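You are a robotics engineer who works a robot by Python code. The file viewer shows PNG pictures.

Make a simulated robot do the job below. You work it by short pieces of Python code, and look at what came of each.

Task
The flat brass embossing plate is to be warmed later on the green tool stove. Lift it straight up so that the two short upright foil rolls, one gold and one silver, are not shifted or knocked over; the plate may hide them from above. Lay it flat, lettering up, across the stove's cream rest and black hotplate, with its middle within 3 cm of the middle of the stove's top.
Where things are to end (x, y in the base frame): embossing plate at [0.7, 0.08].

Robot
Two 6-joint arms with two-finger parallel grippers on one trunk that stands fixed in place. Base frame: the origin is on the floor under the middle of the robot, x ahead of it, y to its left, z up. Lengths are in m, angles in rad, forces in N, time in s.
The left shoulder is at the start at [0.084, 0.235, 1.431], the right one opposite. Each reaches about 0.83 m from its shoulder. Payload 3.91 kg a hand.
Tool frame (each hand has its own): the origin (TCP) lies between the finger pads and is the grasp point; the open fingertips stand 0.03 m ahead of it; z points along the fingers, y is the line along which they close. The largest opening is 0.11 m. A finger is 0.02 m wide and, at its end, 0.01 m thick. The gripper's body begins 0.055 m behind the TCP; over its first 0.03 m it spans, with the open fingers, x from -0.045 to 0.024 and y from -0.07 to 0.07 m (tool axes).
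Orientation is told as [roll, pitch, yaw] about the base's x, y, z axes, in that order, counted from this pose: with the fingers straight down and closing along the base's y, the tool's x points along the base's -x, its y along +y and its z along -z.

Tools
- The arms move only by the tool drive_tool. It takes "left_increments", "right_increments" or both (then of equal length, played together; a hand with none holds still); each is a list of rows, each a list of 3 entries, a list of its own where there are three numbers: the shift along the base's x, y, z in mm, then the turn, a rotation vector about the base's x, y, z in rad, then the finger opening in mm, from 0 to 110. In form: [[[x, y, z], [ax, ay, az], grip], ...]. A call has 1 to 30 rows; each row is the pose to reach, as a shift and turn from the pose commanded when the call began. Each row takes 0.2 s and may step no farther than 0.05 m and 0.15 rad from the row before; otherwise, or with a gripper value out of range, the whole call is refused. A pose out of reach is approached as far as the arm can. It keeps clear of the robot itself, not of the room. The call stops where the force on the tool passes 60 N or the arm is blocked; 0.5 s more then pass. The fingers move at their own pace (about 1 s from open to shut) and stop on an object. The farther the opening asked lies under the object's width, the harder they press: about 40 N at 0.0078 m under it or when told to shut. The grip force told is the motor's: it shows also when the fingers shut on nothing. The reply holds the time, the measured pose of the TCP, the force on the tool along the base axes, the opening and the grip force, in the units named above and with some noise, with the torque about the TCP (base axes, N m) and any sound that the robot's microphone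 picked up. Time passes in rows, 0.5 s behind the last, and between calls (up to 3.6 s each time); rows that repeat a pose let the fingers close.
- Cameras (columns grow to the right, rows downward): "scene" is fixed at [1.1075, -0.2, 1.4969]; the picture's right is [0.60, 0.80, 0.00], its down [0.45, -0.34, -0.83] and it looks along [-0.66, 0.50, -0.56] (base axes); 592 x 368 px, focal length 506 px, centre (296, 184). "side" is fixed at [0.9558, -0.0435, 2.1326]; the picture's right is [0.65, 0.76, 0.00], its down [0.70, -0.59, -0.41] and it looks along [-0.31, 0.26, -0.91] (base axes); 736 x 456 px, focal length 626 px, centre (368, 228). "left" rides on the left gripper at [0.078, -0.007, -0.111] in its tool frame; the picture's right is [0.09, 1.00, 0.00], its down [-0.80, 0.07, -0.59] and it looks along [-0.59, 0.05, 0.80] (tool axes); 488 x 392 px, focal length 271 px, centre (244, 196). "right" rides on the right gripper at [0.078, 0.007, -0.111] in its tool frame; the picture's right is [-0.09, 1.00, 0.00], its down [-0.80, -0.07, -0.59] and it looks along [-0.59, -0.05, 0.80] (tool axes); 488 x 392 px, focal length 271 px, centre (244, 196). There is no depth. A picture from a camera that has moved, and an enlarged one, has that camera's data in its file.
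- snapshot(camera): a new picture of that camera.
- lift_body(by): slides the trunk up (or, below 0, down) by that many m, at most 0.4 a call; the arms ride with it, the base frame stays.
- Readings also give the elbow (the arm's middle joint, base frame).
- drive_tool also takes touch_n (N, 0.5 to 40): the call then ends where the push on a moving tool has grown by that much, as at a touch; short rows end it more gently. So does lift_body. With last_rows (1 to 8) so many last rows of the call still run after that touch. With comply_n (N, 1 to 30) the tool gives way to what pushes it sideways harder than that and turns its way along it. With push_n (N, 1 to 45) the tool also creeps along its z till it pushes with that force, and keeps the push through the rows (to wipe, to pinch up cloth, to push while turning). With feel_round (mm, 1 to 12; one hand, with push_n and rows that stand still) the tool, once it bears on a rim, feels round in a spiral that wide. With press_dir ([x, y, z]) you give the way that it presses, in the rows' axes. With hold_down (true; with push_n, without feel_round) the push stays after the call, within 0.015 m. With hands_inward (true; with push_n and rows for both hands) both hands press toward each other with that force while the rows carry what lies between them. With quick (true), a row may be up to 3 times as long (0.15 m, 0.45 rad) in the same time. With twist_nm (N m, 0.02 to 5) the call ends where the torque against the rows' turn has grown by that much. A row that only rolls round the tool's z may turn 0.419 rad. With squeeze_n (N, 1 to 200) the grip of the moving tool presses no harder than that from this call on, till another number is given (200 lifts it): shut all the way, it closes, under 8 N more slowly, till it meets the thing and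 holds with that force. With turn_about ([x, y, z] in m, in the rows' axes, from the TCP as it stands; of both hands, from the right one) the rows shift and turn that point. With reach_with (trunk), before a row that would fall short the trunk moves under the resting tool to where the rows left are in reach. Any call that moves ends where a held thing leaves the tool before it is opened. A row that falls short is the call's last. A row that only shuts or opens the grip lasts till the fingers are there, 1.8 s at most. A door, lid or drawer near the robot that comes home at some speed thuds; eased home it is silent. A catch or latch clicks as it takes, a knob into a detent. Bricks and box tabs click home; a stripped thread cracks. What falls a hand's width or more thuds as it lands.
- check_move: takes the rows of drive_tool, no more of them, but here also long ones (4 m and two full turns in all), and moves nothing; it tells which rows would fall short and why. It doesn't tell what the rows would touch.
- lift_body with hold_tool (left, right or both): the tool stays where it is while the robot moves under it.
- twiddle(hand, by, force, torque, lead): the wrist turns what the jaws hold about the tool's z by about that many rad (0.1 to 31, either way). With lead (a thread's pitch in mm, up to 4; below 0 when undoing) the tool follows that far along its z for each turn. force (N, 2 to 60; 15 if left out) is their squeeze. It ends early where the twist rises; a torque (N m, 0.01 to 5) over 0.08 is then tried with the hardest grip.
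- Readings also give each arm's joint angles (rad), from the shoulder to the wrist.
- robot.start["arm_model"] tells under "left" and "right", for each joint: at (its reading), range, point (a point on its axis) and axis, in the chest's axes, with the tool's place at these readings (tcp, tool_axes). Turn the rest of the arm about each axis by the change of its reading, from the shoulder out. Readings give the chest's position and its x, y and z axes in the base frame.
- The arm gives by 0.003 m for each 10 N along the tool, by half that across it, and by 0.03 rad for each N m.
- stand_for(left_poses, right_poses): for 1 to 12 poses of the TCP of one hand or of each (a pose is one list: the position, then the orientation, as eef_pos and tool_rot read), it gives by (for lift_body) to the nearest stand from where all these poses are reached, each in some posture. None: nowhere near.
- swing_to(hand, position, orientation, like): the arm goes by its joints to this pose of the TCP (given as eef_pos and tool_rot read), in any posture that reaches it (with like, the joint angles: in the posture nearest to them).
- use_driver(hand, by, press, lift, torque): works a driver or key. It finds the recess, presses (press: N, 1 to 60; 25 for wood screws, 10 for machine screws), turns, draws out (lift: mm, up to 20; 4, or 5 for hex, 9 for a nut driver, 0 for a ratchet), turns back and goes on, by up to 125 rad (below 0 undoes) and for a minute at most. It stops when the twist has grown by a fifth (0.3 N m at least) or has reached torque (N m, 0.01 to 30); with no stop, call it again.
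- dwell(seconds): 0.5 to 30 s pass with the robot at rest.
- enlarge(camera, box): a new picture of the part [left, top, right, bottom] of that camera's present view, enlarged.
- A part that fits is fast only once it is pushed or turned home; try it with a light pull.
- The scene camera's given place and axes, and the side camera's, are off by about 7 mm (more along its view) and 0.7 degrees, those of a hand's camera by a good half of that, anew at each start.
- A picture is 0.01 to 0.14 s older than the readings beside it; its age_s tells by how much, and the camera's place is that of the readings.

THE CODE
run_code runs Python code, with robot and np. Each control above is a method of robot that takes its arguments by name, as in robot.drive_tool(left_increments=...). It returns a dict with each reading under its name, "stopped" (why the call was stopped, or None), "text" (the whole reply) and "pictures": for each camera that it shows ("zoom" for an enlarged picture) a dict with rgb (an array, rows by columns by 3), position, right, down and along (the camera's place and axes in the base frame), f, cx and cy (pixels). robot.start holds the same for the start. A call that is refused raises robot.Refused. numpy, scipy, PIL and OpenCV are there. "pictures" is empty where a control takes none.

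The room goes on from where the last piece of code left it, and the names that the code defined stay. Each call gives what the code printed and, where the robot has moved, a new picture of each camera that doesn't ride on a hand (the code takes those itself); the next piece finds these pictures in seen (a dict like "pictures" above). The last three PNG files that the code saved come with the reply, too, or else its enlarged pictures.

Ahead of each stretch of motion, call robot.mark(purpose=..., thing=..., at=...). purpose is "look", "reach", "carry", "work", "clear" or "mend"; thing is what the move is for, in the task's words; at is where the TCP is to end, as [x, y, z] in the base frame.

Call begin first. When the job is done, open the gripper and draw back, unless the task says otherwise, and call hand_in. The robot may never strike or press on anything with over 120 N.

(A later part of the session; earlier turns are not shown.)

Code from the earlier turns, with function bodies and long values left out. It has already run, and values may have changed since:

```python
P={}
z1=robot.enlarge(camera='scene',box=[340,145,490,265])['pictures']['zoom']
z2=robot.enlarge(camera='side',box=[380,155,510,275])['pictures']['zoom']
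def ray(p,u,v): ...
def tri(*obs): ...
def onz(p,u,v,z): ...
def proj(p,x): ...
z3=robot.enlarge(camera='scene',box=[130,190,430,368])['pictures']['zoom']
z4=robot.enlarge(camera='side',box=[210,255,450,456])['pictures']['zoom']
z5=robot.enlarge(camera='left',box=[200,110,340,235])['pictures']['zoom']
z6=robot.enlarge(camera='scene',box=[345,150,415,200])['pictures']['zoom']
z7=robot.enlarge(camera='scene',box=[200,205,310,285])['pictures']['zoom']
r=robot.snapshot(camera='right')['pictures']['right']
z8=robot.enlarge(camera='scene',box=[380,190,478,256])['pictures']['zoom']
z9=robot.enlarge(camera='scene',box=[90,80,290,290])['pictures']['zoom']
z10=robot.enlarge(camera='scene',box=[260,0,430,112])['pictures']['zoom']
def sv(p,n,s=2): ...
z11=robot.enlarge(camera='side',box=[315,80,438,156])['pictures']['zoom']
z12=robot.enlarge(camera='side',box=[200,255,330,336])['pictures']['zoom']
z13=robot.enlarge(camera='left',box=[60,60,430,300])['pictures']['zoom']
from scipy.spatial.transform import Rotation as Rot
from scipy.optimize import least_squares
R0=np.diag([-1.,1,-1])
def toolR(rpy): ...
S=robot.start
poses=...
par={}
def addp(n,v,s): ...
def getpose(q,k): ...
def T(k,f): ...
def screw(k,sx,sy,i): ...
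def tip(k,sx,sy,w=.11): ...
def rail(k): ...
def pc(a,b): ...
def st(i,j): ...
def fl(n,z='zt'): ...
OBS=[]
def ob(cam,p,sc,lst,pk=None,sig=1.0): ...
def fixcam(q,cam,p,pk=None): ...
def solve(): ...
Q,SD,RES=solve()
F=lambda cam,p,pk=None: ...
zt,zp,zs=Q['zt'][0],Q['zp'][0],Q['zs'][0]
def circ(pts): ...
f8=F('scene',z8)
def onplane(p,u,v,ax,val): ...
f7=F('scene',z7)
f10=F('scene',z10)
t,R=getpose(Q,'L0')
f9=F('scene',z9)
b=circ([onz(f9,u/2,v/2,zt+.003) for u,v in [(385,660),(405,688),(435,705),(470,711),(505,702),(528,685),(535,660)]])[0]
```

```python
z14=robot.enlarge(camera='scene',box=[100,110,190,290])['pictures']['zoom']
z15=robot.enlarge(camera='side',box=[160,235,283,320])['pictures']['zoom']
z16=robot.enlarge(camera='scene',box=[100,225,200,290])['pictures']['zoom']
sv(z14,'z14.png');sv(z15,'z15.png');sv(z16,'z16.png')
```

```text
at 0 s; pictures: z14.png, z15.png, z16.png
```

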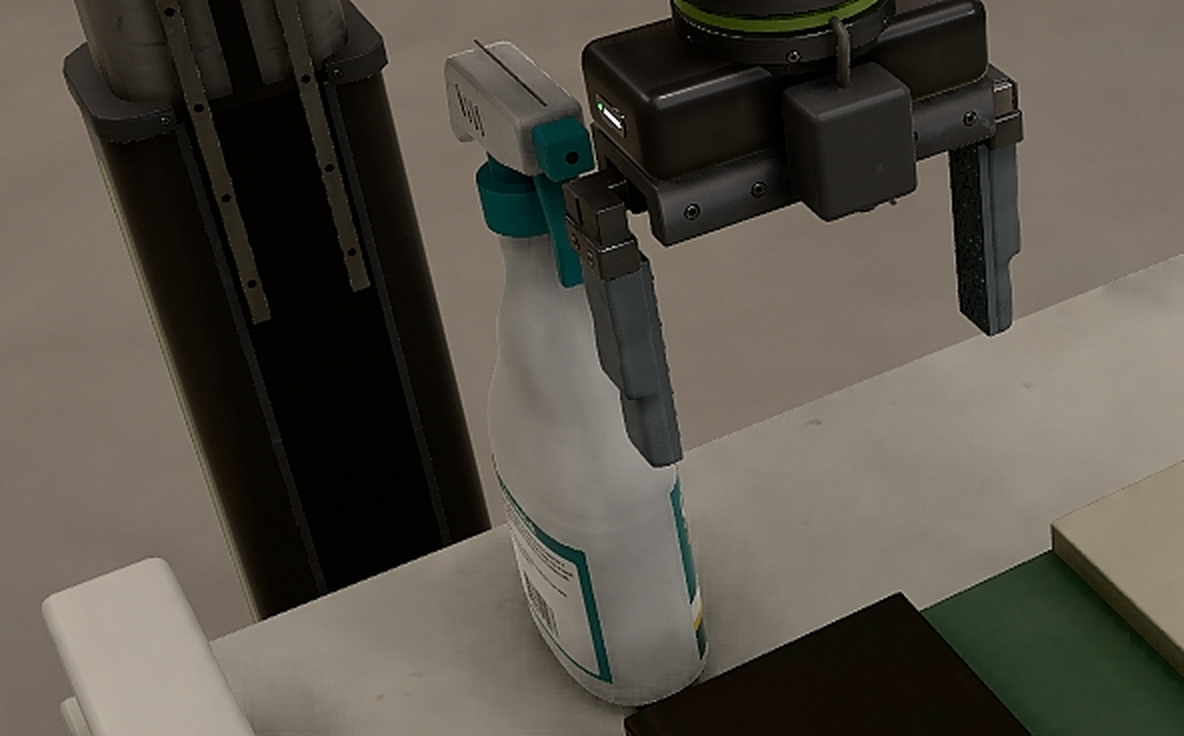

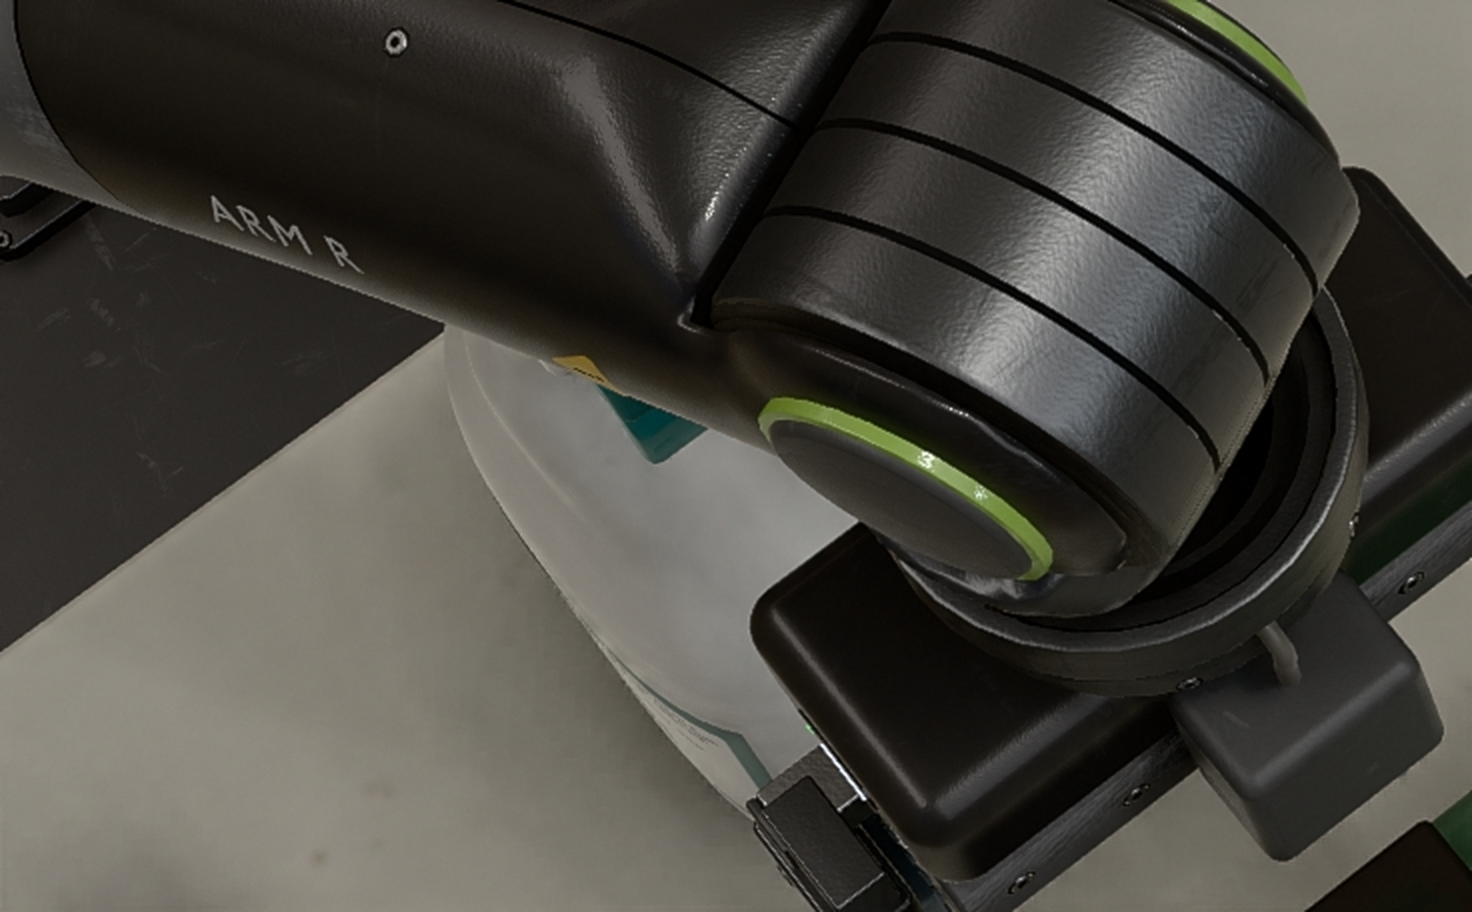

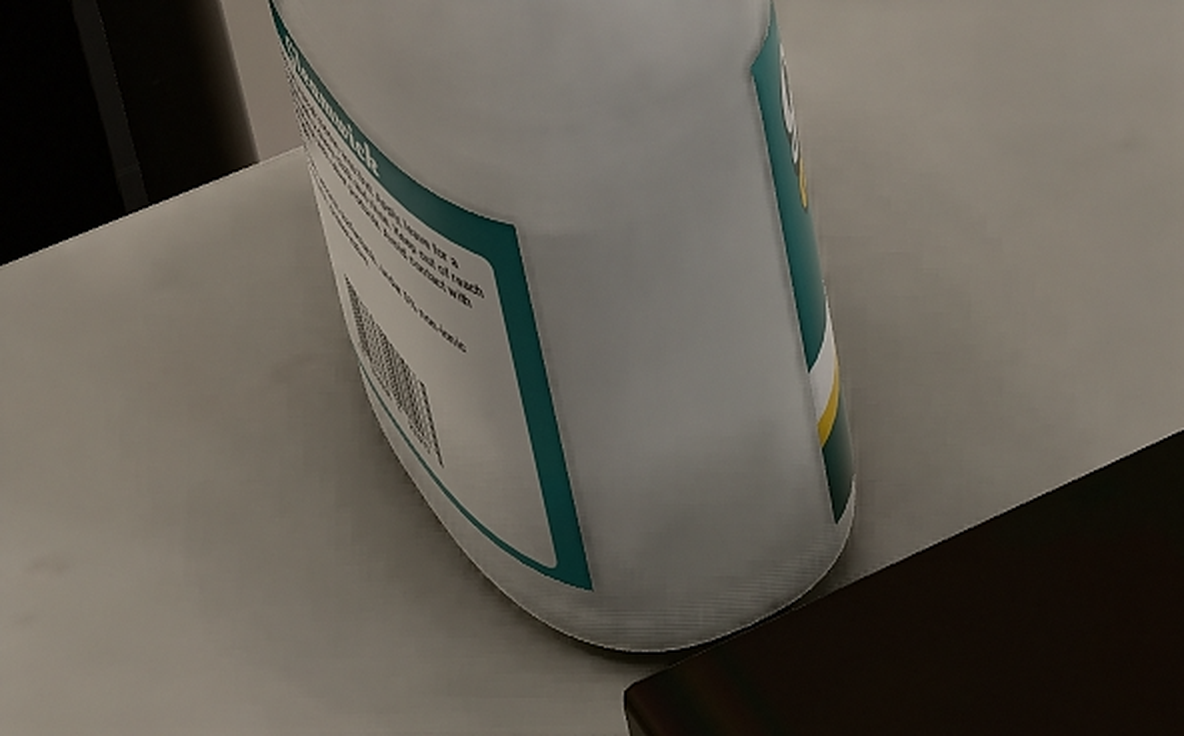

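```python
f16=F('scene',z16);f15=F('side',z15);f14=F('scene',z14)
for u,v in [(365,395),(400,465),(470,560),(550,625),(640,653),(730,640),(800,603),(845,550),(857,495)]: print(onz(f16,u/2,v/2,zt+.005))
x,e=tri((f16,515/2,226/2),(f15,740/2,735/2));print('label',x,e,onz(f16,752/2,68/2,x[2]))
print('trigger',tri((f14,563/2,287/2),(f15,653/2,463/2)))
# arm model
def fk(hand,qs,cp,cA):
    m=S['arm_model'][hand];R=np.eye(3);t=np.zeros(3);pts=[];axs=[]
    for i in range(7):
        p=np.array(m['point'][i]);a=np.array(m['axis'][i])
        pts.append(R@p+t);axs.append(R@a)
        Ri=Rot.from_rotvec(a*(qs[i]-m['at'][i])).as_matrix()
        t=t+R@(p-Ri@p);R=R@Ri
    A=np.array(cA).T
    return cp+A@(R@np.array(m['tcp'])+t),A@R@np.array(m['tool_axes']).T,[cp+A@p for p in pts],[A@a for a in axs]
cp=np.array(S['chest position']);cA=S['chest axes']
def ik(hand,p,R,q0,cp=cp):
    rg=np.array(S['arm_model'][hand]['range']);ii=[0,1,3,4,5,6]
    def f(x):
        q=np.zeros(7);q[ii]=x;t,Rr,_,_=fk(hand,q,cp,cA)
        return np.r_[t-p,.3*Rot.from_matrix(Rr@R.T).as_rotvec()]
    so=least_squares(f,np.clip(np.array(q0)[ii],rg[ii,0]+1e-4,rg[ii,1]-1e-4),bounds=(rg[ii,0],rg[ii,1]))
    q=np.zeros(7);q[ii]=so.x;return q,np.linalg.norm(so.fun)
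def Rside(yaw,pitch,s=1):
    B=np.array([[0,s,0],[0,0,s],[1,0,0]],float).T
    return Rot.from_euler('yz',[pitch,yaw]).as_matrix()@B
for s in (1,-1):
  for yaw in (0,-.2):
    q=S['left_joint angles'];p0,Ra=poses['L0'];Rb=Rside(yaw,0,s)
    rv=Rot.from_matrix(Rb@Ra.T).as_rotvec()
    print('s',s,'yaw',yaw,np.linalg.norm(rv))
    for a in np.linspace(0,1,11)[1:]:
        q,e=ik('left',p0+(np.array([.47,.46,.97])-p0)*a,Rot.from_rotvec(rv*a).as_matrix()@Ra,q)
        if round(a*10)%2==0: print(round(a,1),q.round(2),round(e,4))
    for p in ([.52,.465,.942],[.52,.465,1.0],[.56,.28,1.0],[.583,.105,1.0],[.583,.105,.971],[.54,.11,.971]):
        q,e=ik('left',np.array(p),Rb,q);o=fk('left',q,cp,cA);print(p,q.round(2),round(e,4),'elbow',o[2][3].round(3),'wrist',o[2][5].round(3),'ax',o[3][5].round(2))
```

```text
[ 0.421  -0.0273  0.8842]
[ 0.4388 -0.029   0.8842]
[ 0.4641 -0.0284  0.8842]
[ 0.4836 -0.0243  0.8842]
[ 0.4966 -0.0161  0.8842]
[ 0.5019 -0.0045  0.8842]
[0.501  0.0069 0.8842]
[0.4949 0.017  0.8842]
[0.4853 0.0235 0.8842]
label [ 0.4938 -0.0203  0.9662] [0.0004, 0.0004] [0.4819 0.0204 0.9662]
trigger (array([ 0.4913, -0.007 ,  1.0807]), [0.0001, 0.0001])
s 1 yaw 0 2.0943979949079257
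0.2 [ 0.11  0.67  0.    1.98  0.46 -1.78 -0.03] 0.0
0.4 [-0.07  0.57  0.    2.01  0.15 -1.36 -0.3 ] 0.0
0.6 [-0.22  0.5   0.    1.9  -0.09 -0.79 -0.47] 0.0
0.8 [-0.26  0.47  0.    1.63 -0.71 -0.18 -0.13] 0.0
1.0 [-0.2   0.45  0.    1.31 -2.86 -0.44  1.77] 0.0281
[0.52, 0.465, 0.942] [-0.04  0.4   0.    1.09 -2.86 -0.48  1.73] 0.0434 elbow [0.085 0.372 1.107] wrist [0.327 0.434 0.957] ax [-0.13  0.98  0.16]
[0.52, 0.465, 1.0] [-0.1   0.48  0.    1.31 -2.86 -0.34  1.79] 0.0249 elbow [0.063 0.397 1.119] wrist [0.327 0.448 1.008] ax [-0.07  0.97  0.22]
[0.56, 0.28, 1.0] [-0.03  0.08  0.    1.41 -2.86 -0.17  1.37] 0.0172 elbow [0.091 0.263 1.08 ] wrist [0.372 0.27  1.008] ax [-0.05  0.98 -0.19]
[0.583, 0.105, 1.0] [ 0.07 -0.29  0.    1.24 -2.86 -0.27  1.02] 0.0122 elbow [0.124 0.136 1.096] wrist [0.398 0.099 1.006] ax [-0.04  0.85 -0.52]
[0.583, 0.105, 0.971] [ 0.12 -0.26  0.    1.09 -2.86 -0.38  1.05] 0.0155 elbow [0.137 0.143 1.096] wrist [0.399 0.097 0.977] ax [-0.05  0.87 -0.5 ]
[0.54, 0.11, 0.971] [-0.01 -0.31  0.    1.23 -2.86 -0.33  1.  ] 0.0321 elbow [0.098 0.13  1.096] wrist [0.364 0.096 0.984] ax [-0.1   0.84 -0.54]
s 1 yaw -0.2 2.212909458469862
0.2 [ 0.09  0.69  0.    1.98  0.5  -1.73 -0.04] 0.0
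0.4 [-0.1   0.62  0.    2.01  0.24 -1.26 -0.32] 0.0
0.6 [-0.25  0.57  0.    1.87  0.08 -0.65 -0.56] 0.0
0.8 [-0.27  0.54  0.    1.57 -0.86  0.03  0.08] 0.0
1.0 [-0.13  0.54  0.    1.1  -0.21  0.71 -0.87] 0.0
[0.52, 0.465, 0.942] [ 0.09  0.49  0.    0.75 -0.26  0.85 -0.89] 0.0 elbow [0.132 0.4   1.124] wrist [0.334 0.503 0.942] ax [-0.15 -0.76 -0.63]
[0.52, 0.465, 1.0] [-0.03  0.56  0.    1.11 -0.27  0.62 -0.78] 0.0 elbow [0.088 0.422 1.133] wrist [0.334 0.503 1.   ] ax [-0.14 -0.69 -0.71]
[0.56, 0.28, 1.0] [-0.01  0.19  0.    1.35 -0.64  0.34 -0.77] 0.0 elbow [0.097 0.301 1.086] wrist [0.374 0.318 1.   ] ax [-0.14 -0.68 -0.72]
[0.583, 0.105, 1.0] [ 0.06 -0.19  0.    1.27 -0.69  0.27 -1.1 ] 0.0 elbow [0.121 0.167 1.088] wrist [0.397 0.143 1.   ] ax [-0.18 -0.87 -0.46]
[0.583, 0.105, 0.971] [ 0.1  -0.17  0.    1.12 -0.46  0.36 -1.31] 0.0 elbow [0.133 0.174 1.088] wrist [0.397 0.143 0.971] ax [-0.19 -0.95 -0.26]
[0.54, 0.11, 0.971] [-0.04 -0.2   0.    1.26 -0.63  0.37 -1.18] 0.0 elbow [0.087 0.166 1.086] wrist [0.354 0.148 0.971] ax [-0.18 -0.91 -0.38]
s -1 yaw 0 2.0897853714659576
0.2 [ 0.06  0.9   0.    1.83  1.07 -1.47  0.47] 0.0
0.4 [-0.13  0.92  0.    1.77  1.22 -0.95  0.53] 0.0
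0.6 [-0.23  0.81  0.    1.65  1.48 -0.54  0.36] 0.0
0.8 [-0.24  0.64  0.    1.46  2.34 -0.33 -0.41] 0.0
1.0 [-0.16  0.52  0.    1.28  2.86 -0.4  -0.79] 0.0512
[0.52, 0.465, 0.942] [ 0.01  0.49  0.    0.99  2.86 -0.53 -0.84] 0.0449 elbow [0.105 0.399 1.121] wrist [0.339 0.481 0.969] ax [0.14 0.74 0.66]
[0.52, 0.465, 1.0] [-0.07  0.54  0.    1.28  2.86 -0.33 -0.77] 0.0369 elbow [0.076 0.416 1.129] wrist [0.34  0.474 1.023] ax [0.12 0.69 0.72]
[0.56, 0.28, 1.0] [-0.04  0.12  0.    1.42  2.86 -0.17 -1.18] 0.0148 elbow [0.087 0.277 1.081] wrist [0.369 0.287 1.009] ax [0.05 0.92 0.38]
[0.583, 0.105, 1.0] [ 0.02 -0.26  0.    1.33  2.86 -0.2  -1.56] 0.0248 elbow [0.106 0.145 1.092] wrist [0.385 0.121 1.011] ax [0.07 1.   0.01]
[0.583, 0.105, 0.971] [ 0.03 -0.23  0.    1.24  2.86 -0.26 -1.53] 0.0345 elbow [0.111 0.155 1.09 ] wrist [0.382 0.127 0.988] ax [0.1  0.99 0.04]
[0.54, 0.11, 0.971] [-0.08 -0.27  0.    1.31  2.86 -0.31 -1.58] 0.019 elbow [0.075 0.141 1.092] wrist [0.343 0.121 0.981] ax [ 0.05  1.   -0.01]
s -1 yaw -0.2 1.9781724189309602
0.2 [ 0.08  0.9   0.    1.8   1.11 -1.5   0.43] 0.0
0.4 [-0.09  0.92  0.    1.71  1.33 -1.02  0.41] 0.0
0.6 [-0.19  0.84  0.    1.57  1.68 -0.67  0.17] 0.0
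0.8 [-0.2   0.69  0.    1.37  2.33 -0.55 -0.39] 0.0
1.0 [-0.12  0.55  0.    1.1   2.86 -0.69 -0.81] 0.0136
[0.52, 0.465, 0.942] [ 0.09  0.5   0.    0.75  2.86 -0.84 -0.88] 0.0032 elbow [0.132 0.401 1.125] wrist [0.335 0.504 0.943] ax [0.16 0.75 0.64]
[0.52, 0.465, 1.0] [-0.03  0.56  0.    1.11  2.86 -0.62 -0.77] 0.0008 elbow [0.088 0.422 1.133] wrist [0.334 0.503 1.   ] ax [0.14 0.68 0.72]
[0.56, 0.28, 1.0] [-0.01  0.19  0.    1.35  2.51 -0.34 -0.77] 0.0 elbow [0.096 0.301 1.086] wrist [0.374 0.318 1.   ] ax [0.14 0.68 0.72]
[0.583, 0.105, 1.0] [ 0.06 -0.19  0.    1.27  2.46 -0.27 -1.1 ] 0.0 elbow [0.121 0.167 1.088] wrist [0.397 0.143 1.   ] ax [0.18 0.87 0.46]
[0.583, 0.105, 0.971] [ 0.1  -0.17  0.    1.12  2.68 -0.36 -1.31] 0.0 elbow [0.133 0.174 1.088] wrist [0.397 0.143 0.971] ax [0.19 0.95 0.26]
[0.54, 0.11, 0.971] [-0.04 -0.2   0.    1.26  2.51 -0.37 -1.18] 0.0 elbow [0.087 0.166 1.086] wrist [0.354 0.148 0.971] ax [0.18 0.91 0.38]
at 0 s; pictures: none, as the robot has not moved
```

```python
YAW=-0.12;Rg=Rside(YAW,0,1);ez=Rg[:,2]
xe=Q['plate'][0]-Q['plate'][3]/2
edge=np.array([xe,Q['plate'][1]+np.tan(-YAW)*Q['plate'][3]/2,zp-.002])
D=.02
grasp=edge+ez*(D-.0304)
pre=grasp-ez*.05+[0,0,.012]
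print(grasp,pre)
q0=np.array(S['left_joint angles'])
q1,e=ik('left',pre,Rg,[0,.5,0,1,-.1,.7,-.9]);print(q1,e)
pa,Ra=poses['L0'];pf0,Rf0,_,_=fk('left',q0,cp,cA)
print(pf0-pa)
N=22;rows=[];prev=(pa,Ra)
def lowest(p,R,w):
    pts=[[x,y,z] for x in(-.024,.024) for y in(-.056,.056) for z in(-.055,-.105)]+[[x,y,z] for x in(-.01,.01) for y in(-w/2-.019,w/2+.019) for z in(.03,-.06)]+[[.1,y,z] for y in(-.03,.02) for z in (-.09,-.14)]
    W=p+np.array(pts)@R.T;return W[:,2].min(),W[:,0].max()
for i in range(1,N+1):
    s=i/N;a=s*s*(3-2*s)*.7+.3*s
    q=q0+(q1-q0)*a;p,R,_,_=fk('left',q,cp,cA)
    p=p+(pa-pf0)*(1-a);R=Rot.from_rotvec(Rot.from_matrix(Ra@Rf0.T).as_rotvec()*(1-a)).as_matrix()@R
    w=110+(36-110)*min(1,a*1.3)
    rows.append([((p-pa)*1000).tolist(),Rot.from_matrix(R@Ra.T).as_rotvec().tolist(),w])
    print(i,p.round(3),q.round(2),round(np.linalg.norm(p-prev[0]),3),round(Rot.from_matrix(R@prev[1].T).magnitude(),3),np.round(lowest(p,R,w/1000),3));prev=(p,R)
rv=rows[-1][1]
place=np.array([.5825,.10,zs+.002])
ext=[[((p-pa)*1000).tolist(),rv,w] for p,w in [(grasp,36),(grasp+[0,0,.06],4),(place+[0,0,.035],4),(place,4),(place-ez*.06,10)]]
print(robot.check_move(left_increments=rows+ext)['text'])
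q=q1
for p in [grasp,grasp+[0,0,.06],(grasp+place)/2+[0,0,.048],place+[0,0,.035],place,place-ez*.06]:
    q,e=ik('left',p,Rg,q);print(p,q.round(2),round(e,4))
```

```text
[0.5183 0.462  0.9413] [0.4686 0.468  0.9533]
[-0.1116  0.5043  0.      1.0334 -0.1189  0.7071 -0.9758] 1.7639908705253976e-11
[-0.0043 -0.0013  0.0026]
1 [0.454 0.414 1.107] [ 0.25  0.76  0.    1.85  0.83 -1.96  0.27] 0.009 0.034 [1.076 0.476]
2 [0.464 0.417 1.1  ] [ 0.24  0.75  0.    1.83  0.8  -1.89  0.23] 0.013 0.049 [1.068 0.484]
3 [0.476 0.422 1.09 ] [ 0.23  0.74  0.    1.8   0.77 -1.8   0.19] 0.016 0.063 [1.058 0.493]
4 [0.49  0.428 1.079] [ 0.21  0.73  0.    1.77  0.73 -1.7   0.14] 0.019 0.076 [1.047 0.509]
5 [0.505 0.436 1.068] [ 0.2   0.72  0.    1.73  0.69 -1.58  0.09] 0.02 0.088 [1.034 0.527]
6 [0.519 0.447 1.056] [ 0.18  0.71  0.    1.69  0.64 -1.44  0.02] 0.021 0.099 [1.02  0.545]
7 [0.532 0.459 1.045] [ 0.16  0.69  0.    1.65  0.59 -1.3  -0.04] 0.021 0.11 [1.006 0.562]
8 [0.544 0.472 1.034] [ 0.14  0.68  0.    1.6   0.54 -1.14 -0.12] 0.02 0.12 [0.992 0.576]
9 [0.552 0.486 1.024] [ 0.12  0.67  0.    1.55  0.48 -0.98 -0.19] 0.019 0.13 [0.979 0.587]
10 [0.558 0.498 1.016] [ 0.09  0.65  0.    1.5   0.42 -0.82 -0.27] 0.016 0.138 [0.968 0.595]
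11 [0.561 0.509 1.008] [ 0.07  0.63  0.    1.45  0.36 -0.65 -0.34] 0.013 0.144 [0.959 0.599]
12 [0.56  0.517 1.002] [ 0.05  0.62  0.    1.4   0.3  -0.49 -0.42] 0.01 0.148 [0.951 0.599]
13 [0.557 0.521 0.995] [ 0.03  0.6   0.    1.35  0.25 -0.32 -0.5 ] 0.008 0.15 [0.946 0.596]
14 [0.551 0.522 0.99 ] [ 0.01  0.59  0.    1.3   0.19 -0.16 -0.57] 0.008 0.148 [0.941 0.589]
15 [0.543 0.519 0.984] [-0.02  0.57  0.    1.25  0.13 -0.01 -0.64] 0.01 0.143 [0.938 0.58 ]
16 [0.532 0.514 0.978] [-0.03  0.56  0.    1.21  0.08  0.14 -0.71] 0.013 0.135 [0.931 0.569]
17 [0.521 0.506 0.973] [-0.05  0.55  0.    1.17  0.04  0.27 -0.77] 0.015 0.125 [0.922 0.556]
18 [0.509 0.498 0.968] [-0.07  0.53  0.    1.13 -0.01  0.39 -0.83] 0.016 0.112 [0.914 0.543]
19 [0.496 0.489 0.963] [-0.08  0.52  0.    1.1  -0.05  0.5  -0.88] 0.016 0.097 [0.908 0.529]
20 [0.485 0.48  0.959] [-0.1   0.52  0.    1.07 -0.08  0.59 -0.92] 0.015 0.081 [0.903 0.517]
21 [0.476 0.473 0.956] [-0.11  0.51  0.    1.05 -0.1   0.66 -0.95] 0.012 0.063 [0.9   0.507]
22 [0.469 0.468 0.953] [-0.11  0.5   0.    1.03 -0.12  0.71 -0.98] 0.009 0.043 [0.897 0.5  ]
left hand would fall short: row 25, 26, 27 (row 25: the arm would meet the robot's body; short by 0.019 m and 0.0 rad; the last pose is in reach with the trunk moved by -0.55 m; with reach_with the robot looks for a place from which the rows are in reach)
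[0.5183 0.462  0.9413] [ 0.05  0.47  0.    0.83 -0.17  0.75 -0.97] 0.0
[0.5183 0.462  1.0013] [-0.06  0.54  0.    1.18 -0.17  0.52 -0.88] 0.0
[0.5504 0.281  1.0038] [-0.05  0.16  0.    1.41 -0.5   0.26 -0.93] 0.0
[0.5825 0.1    1.0053] [ 0.05 -0.24  0.    1.28 -0.4   0.24 -1.42] 0.0
[0.5825 0.1    0.9703] [ 0.1  -0.21  0.    1.11 -0.21  0.36 -1.58] 0.0
[0.5229 0.1072 0.9703] [-0.09 -0.25  0.    1.29 -0.47  0.37 -1.38] 0.0
at 0 s; pictures: scene, side
```

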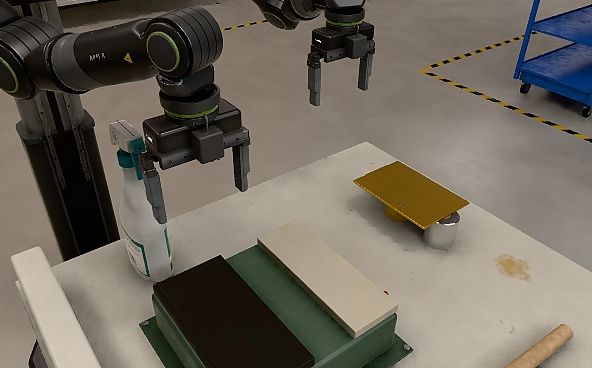

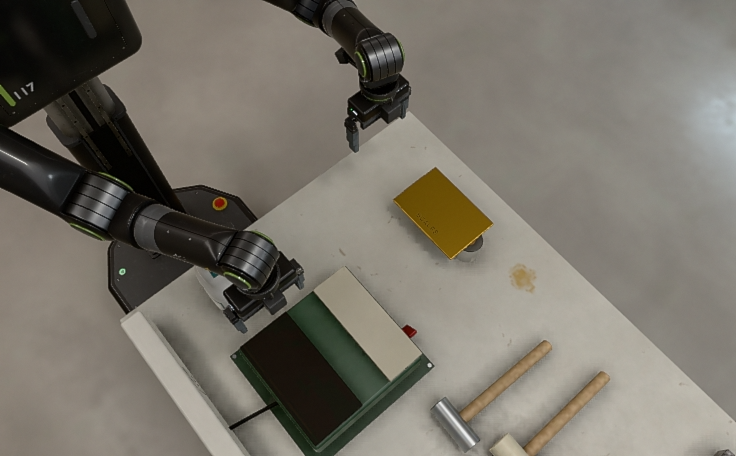

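```python
def reach_rows(pre,Rg,N=22,wend=36,verbose=False):
    q1,e=ik('left',pre,Rg,[0,.5,0,1,-.1,.7,-.9]);rows=[];q=q0.copy();prev=(pa,Ra)
    for i in range(1,N+1):
        s=i/N;a=s*s*(3-2*s)*.6+.4*s
        pt=pf0+(pre-pf0)*[a,a,a**1.4]
        q[4:]=q0[4:]+(q1[4:]-q0[4:])*a
        def f(x):
            qq=q.copy();qq[[0,1,3]]=x;return fk('left',qq,cp,cA)[0]-pt
        q[[0,1,3]]=least_squares(f,q[[0,1,3]]).x
        p,R,pts,_=fk('left',q,cp,cA)
        p=p+(pa-pf0)*(1-a);R=Rot.from_rotvec(Rot.from_matrix(Ra@Rf0.T).as_rotvec()*(1-a)).as_matrix()@R
        w=110+(wend-110)*min(1,a*1.3)
        rows.append([((p-pa)*1000).tolist(),Rot.from_matrix(R@Ra.T).as_rotvec().tolist(),w])
        if verbose: print(i,p.round(3),q.round(2),round(np.linalg.norm(p-prev[0]),3),round(Rot.from_matrix(R@prev[1].T).magnitude(),3),np.round(lowest(p,R,w/1000),3),pts[3].round(2))
        prev=(p,R)
    return rows
for YAW in (-.12,-.2,-.26,-.35):
    Rg=Rside(YAW,0,1);ez=Rg[:,2]
    off=min(.02,np.tan(-YAW)*Q['plate'][3]/2)
    edge=np.array([xe,Q['plate'][1]+off,zp-.002]);grasp=edge+ez*(D-.0304);pre=grasp-ez*.05+[0,0,.012]
    rows=reach_rows(pre,Rg);rv=rows[-1][1]
    place=np.array([.5825,.088+off+.002,zs+.002])
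    ext=[[((p-pa)*1000).tolist(),rv,w] for p,w in [(grasp,36),(grasp+[0,0,.06],4),(place+[0,0,.03],4),(place,4),(place-ez*.035,10),(place-ez*.06,10)]]
    L=rows+ext
    print(YAW,'right still:',robot.check_move(left_increments=L)['text'])
    Rr=[[[0,-150*min(1,(i+1)/15),50*min(1,(i+1)/15)],[0,0,0],110] for i in range(len(L))]
    print(YAW,'right moved:',robot.check_move(left_increments=L,right_increments=Rr)['text'])
```

```text
-0.12 right still: left hand would fall short: row 25, 26, 27, 28 (row 25: the arm would meet the robot's body; short by 0.016 m and 0.0 rad; the last pose is in reach with the trunk moved by -0.55 m; with reach_with the robot looks for a place from which the rows are in reach)
-0.12 right moved: left hand would fall short: row 25, 26, 27, 28 (row 25: the arm would meet the robot's body; short by 0.016 m and 0.0 rad; the last pose is in reach with the trunk moved by -0.55 m; with reach_with the robot looks for a place from which the rows are in reach)
right hand would fall short: row 7, 8, 9, 10, 11, 12, 13, 14, 15, 16, 17, 18, 19, 20, 21, 22, 23, 24, 25, 26, 27, 28 (row 7: joint 5 at its end (1 is at the shoulder); short by 0.009 m and 0.0 rad; no clear posture reaches the last pose from here; it does with the tool turned by [0.0, -0.262, 0.0] rad about the base axes; with reach_with the robot looks for a place from which the rows are in reach)
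-0.2 right still: every row is in reach
-0.2 right moved: right hand would fall short: row 7, 8, 9, 10, 11, 12, 13, 14, 15, 16, 17, 18, 19, 20, 21, 22, 23, 24, 25, 26, 27, 28 (row 7: joint 5 at its end (1 is at the shoulder); short by 0.009 m and 0.0 rad; no clear posture reaches the last pose from here; it does with the tool turned by [0.0, -0.262, 0.0] rad about the base axes; with reach_with the robot looks for a place from which the rows are in reach)
-0.26 right still: every row is in reach
-0.26 right moved: right hand would fall short: row 7, 8, 9, 10, 11, 12, 13, 14, 15, 16, 17, 18, 19, 20, 21, 22, 23, 24, 25, 26, 27, 28 (row 7: joint 5 at its end (1 is at the shoulder); short by 0.009 m and 0.0 rad; no clear posture reaches the last pose from here; it does with the tool turned by [0.0, -0.262, 0.0] rad about the base axes; with reach_with the robot looks for a place from which the rows are in reach)
-0.35 right still: every row is in reach
-0.35 right moved: right hand would fall short: row 7, 8, 9, 10, 11, 12, 13, 14, 15, 16, 17, 18, 19, 20, 21, 22, 23, 24, 25, 26, 27, 28 (row 7: joint 5 at its end (1 is at the shoulder); short by 0.009 m and 0.0 rad; no clear posture reaches the last pose from here; it does with the tool turned by [0.0, -0.262, 0.0] rad about the base axes; with reach_with the robot looks for a place from which the rows are in reach)
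at 0 s; pictures: scene, side
```

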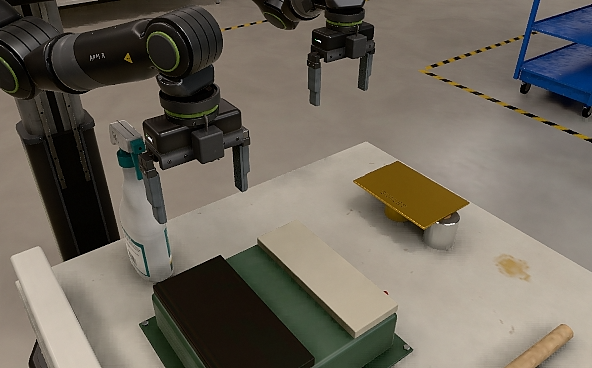

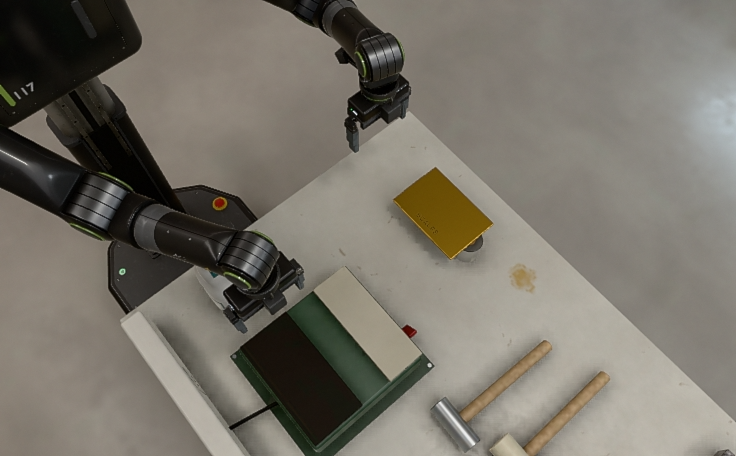

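```python
YAW=-.23;Rg=Rside(YAW,0,1);ez=Rg[:,2];off=.018
edge=np.array([xe,Q['plate'][1]+off,zp-.002]);grasp=edge+ez*(D-.0304);pre=grasp-ez*.05+[0,0,.014]
rows=reach_rows(pre,Rg,N=23,verbose=True)
print(robot.check_move(left_increments=rows)['text'])
q=[0,.5,0,1,-.1,.7,-.9]
place=np.array([.5825,.087+off+.002,zs+.002])
for p in [grasp,grasp+[0,0,.06]]+[grasp+[0,0,.06]+(place+[0,0,.03]-grasp-[0,0,.06])*a for a in (.2,.4,.6,.8,1)]+[place,place-ez*.06]:
    q,e=ik('left',p,Rg,q);o=fk('left',q,cp,cA);print(p,q.round(2),round(e,4),o[2][5],o[3][5])
```

```text
1 [0.447 0.414 1.112] [ 0.22  0.78  0.    1.9   0.82 -1.95  0.26] 0.002 0.072 [1.081 0.47 ] [0.17 0.48 1.19]
2 [0.448 0.416 1.111] [ 0.18  0.79  0.    1.95  0.79 -1.88  0.23] 0.002 0.086 [1.077 0.468] [0.16 0.48 1.19]
3 [0.449 0.418 1.109] [ 0.14  0.81  0.    1.99  0.76 -1.78  0.2 ] 0.003 0.097 [1.072 0.473] [0.14 0.49 1.19]
4 [0.45  0.421 1.105] [ 0.08  0.82  0.    2.02  0.72 -1.67  0.15] 0.004 0.103 [1.066 0.479] [0.13 0.49 1.19]
5 [0.451 0.424 1.101] [ 0.02  0.83  0.    2.05  0.67 -1.55  0.11] 0.005 0.107 [1.059 0.484] [0.11 0.49 1.19]
6 [0.452 0.427 1.096] [-0.04  0.83  0.    2.06  0.62 -1.42  0.05] 0.006 0.11 [1.052 0.489] [0.09 0.49 1.19]
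7 [0.453 0.43  1.09 ] [-0.1   0.83  0.    2.06  0.57 -1.28 -0.  ] 0.007 0.111 [1.043 0.494] [0.07 0.49 1.19]
8 [0.454 0.434 1.083] [-0.15  0.82  0.    2.05  0.51 -1.13 -0.06] 0.008 0.112 [1.035 0.497] [0.05 0.49 1.19]
9 [0.455 0.438 1.076] [-0.2   0.8   0.    2.03  0.46 -0.98 -0.12] 0.009 0.113 [1.026 0.5  ] [0.04 0.49 1.19]
10 [0.456 0.441 1.067] [-0.24  0.77  0.    1.99  0.4  -0.82 -0.18] 0.009 0.113 [1.017 0.501] [0.02 0.48 1.18]
11 [0.458 0.445 1.058] [-0.27  0.74  0.    1.94  0.34 -0.66 -0.25] 0.01 0.114 [1.008 0.502] [0.01 0.47 1.18]
12 [0.459 0.449 1.049] [-0.3   0.7   0.    1.88  0.27 -0.5  -0.31] 0.01 0.115 [0.998 0.502] [0.   0.46 1.17]
13 [0.46  0.453 1.039] [-0.3   0.66  0.    1.81  0.21 -0.34 -0.38] 0.011 0.117 [0.99  0.502] [-0.    0.45  1.16]
14 [0.462 0.457 1.029] [-0.3   0.62  0.    1.73  0.15 -0.18 -0.44] 0.011 0.118 [0.978 0.502] [-0.    0.44  1.15]
15 [0.463 0.461 1.019] [-0.29  0.6   0.    1.64  0.1  -0.03 -0.5 ] 0.011 0.12 [0.965 0.501] [-0.    0.43  1.15]
16 [0.464 0.464 1.009] [-0.27  0.58  0.    1.54  0.04  0.12 -0.56] 0.011 0.119 [0.954 0.5  ] [0.01 0.42 1.14]
17 [0.465 0.468 0.999] [-0.25  0.57  0.    1.44 -0.01  0.26 -0.61] 0.01 0.116 [0.946 0.5  ] [0.01 0.42 1.14]
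18 [0.466 0.471 0.99 ] [-0.22  0.56  0.    1.34 -0.06  0.39 -0.67] 0.01 0.11 [0.934 0.5  ] [0.02 0.42 1.14]
19 [0.467 0.474 0.981] [-0.19  0.56  0.    1.24 -0.11  0.51 -0.71] 0.009 0.1 [0.924 0.5  ] [0.03 0.42 1.13]
20 [0.468 0.476 0.973] [-0.15  0.55  0.    1.14 -0.15  0.62 -0.76] 0.008 0.088 [0.916 0.501] [0.05 0.42 1.13]
21 [0.469 0.478 0.966] [-0.12  0.55  0.    1.05 -0.18  0.72 -0.79] 0.007 0.074 [0.909 0.501] [0.06 0.42 1.13]
22 [0.469 0.48  0.96 ] [-0.09  0.56  0.    0.98 -0.21  0.79 -0.82] 0.006 0.058 [0.903 0.501] [0.07 0.42 1.13]
23 [0.47  0.482 0.955] [-0.06  0.56  0.    0.91 -0.24  0.85 -0.85] 0.005 0.043 [0.899 0.501] [0.08 0.42 1.13]
every row is in reach
[0.5185 0.4703 0.9413] [ 0.11  0.51  0.    0.69 -0.29  0.91 -0.87] 0.0 [0.3334 0.5137 0.9413] [-0.1738 -0.742  -0.6474]
[0.5185 0.4703 1.0013] [-0.03  0.58  0.    1.08 -0.3   0.67 -0.74] 0.0 [0.3334 0.5137 1.0013] [-0.1538 -0.6567 -0.7383]
[0.5313 0.3977 1.0011] [-0.05  0.45  0.    1.24 -0.41  0.51 -0.75] 0.0 [0.3463 0.441  1.0011] [-0.1546 -0.6603 -0.7348]
[0.5441 0.325  1.0009] [-0.04  0.3   0.    1.33 -0.58  0.41 -0.72] 0.0 [0.3591 0.3683 1.0009] [-0.1506 -0.643  -0.7509]
[0.5569 0.2523 1.0007] [-0.02  0.14  0.    1.37 -0.75  0.34 -0.7 ] 0.0 [0.3719 0.2957 1.0007] [-0.1476 -0.6302 -0.7623]
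[0.5697 0.1797 1.0005] [ 0.01 -0.03  0.    1.35 -0.85  0.3  -0.77] 0.0 [0.3847 0.223  1.0005] [-0.1581 -0.6752 -0.7204]
[0.5825 0.107  1.0003] [ 0.06 -0.18  0.    1.27 -0.79  0.28 -0.98] 0.0 [0.3975 0.1504 1.0003] [-0.1892 -0.8077 -0.5583]
[0.5825 0.107  0.9703] [ 0.1  -0.16  0.    1.12 -0.54  0.37 -1.22] 0.0 [0.3975 0.1504 0.9703] [-0.2138 -0.913  -0.3473]
[0.5241 0.1207 0.9703] [-0.08 -0.17  0.    1.31 -0.74  0.39 -1.04] 0.0 [0.3391 0.164  0.9703] [-0.1971 -0.8416 -0.5028]
at 0 s; pictures: scene, side
```

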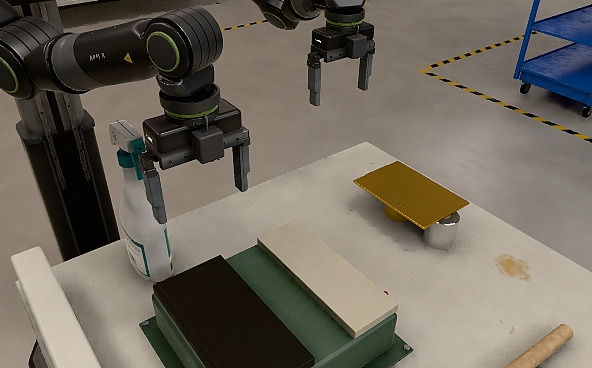

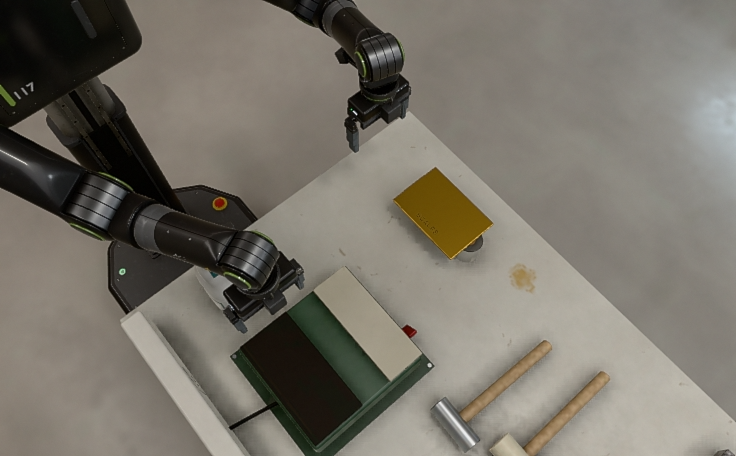

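```python
robot.mark(purpose='reach',thing='brass embossing plate',at=grasp.tolist())
o=robot.drive_tool(left_increments=rows);print(o['text'])
o1=o
l1=robot.snapshot(camera='left');print(l1['text']);l1p=l1['pictures']['left']
sv(l1p,'l1.png',3)
s1=robot.enlarge(camera='scene',box=[280,110,480,260])['pictures']['zoom'];sv(s1,'s1.png')
s2=robot.enlarge(camera='side',box=[310,90,510,270])['pictures']['zoom'];sv(s2,'s2.png')
```

```text
time: 5.6
left_eef_pos: [0.4693, 0.4815, 0.955]
left_tool_rot: [1.573, -0.002, -1.799]
left_force: [0.5, -0.5, 0.6]
left_wrist_torque: [-0.02, -0.01, 0.0]
left_width: 0.0352
left_grasp_force: 0.1
left_joint angles: [-0.08, 0.557, 0.0, 0.944, -0.227, 0.841, -0.853]
left_elbow: [0.0737, 0.4183, 1.1319]
right_eef_pos: [0.6, 0.0401, 1.1139]
right_tool_rot: [-0.002, 0.004, -0.002]
right_force: [-0.1, -0.2, -0.4]
right_wrist_torque: [-0.01, -0.01, -0.01]
right_width: 0.11
right_grasp_force: 0.1
right_joint angles: [0.934, -0.342, 0.0, 0.983, -0.122, -1.88, 0.433]
right_elbow: [0.3382, -0.0832, 1.2348]
left joints allow a turn about the tool's z of: [2.094, -3.84]
trunk travel left (down, up): [-0.925, 0.015]
chest position: [0.0046, 0.0023, 1.4312]
chest axes: [[1.0, 0.0, -0.0036], [0.0, 1.0, -0.0024], [0.0036, 0.0024, 1.0]]
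taken
at 6 s; pictures: scene, side, l1.png, s1.png, s2.png
```

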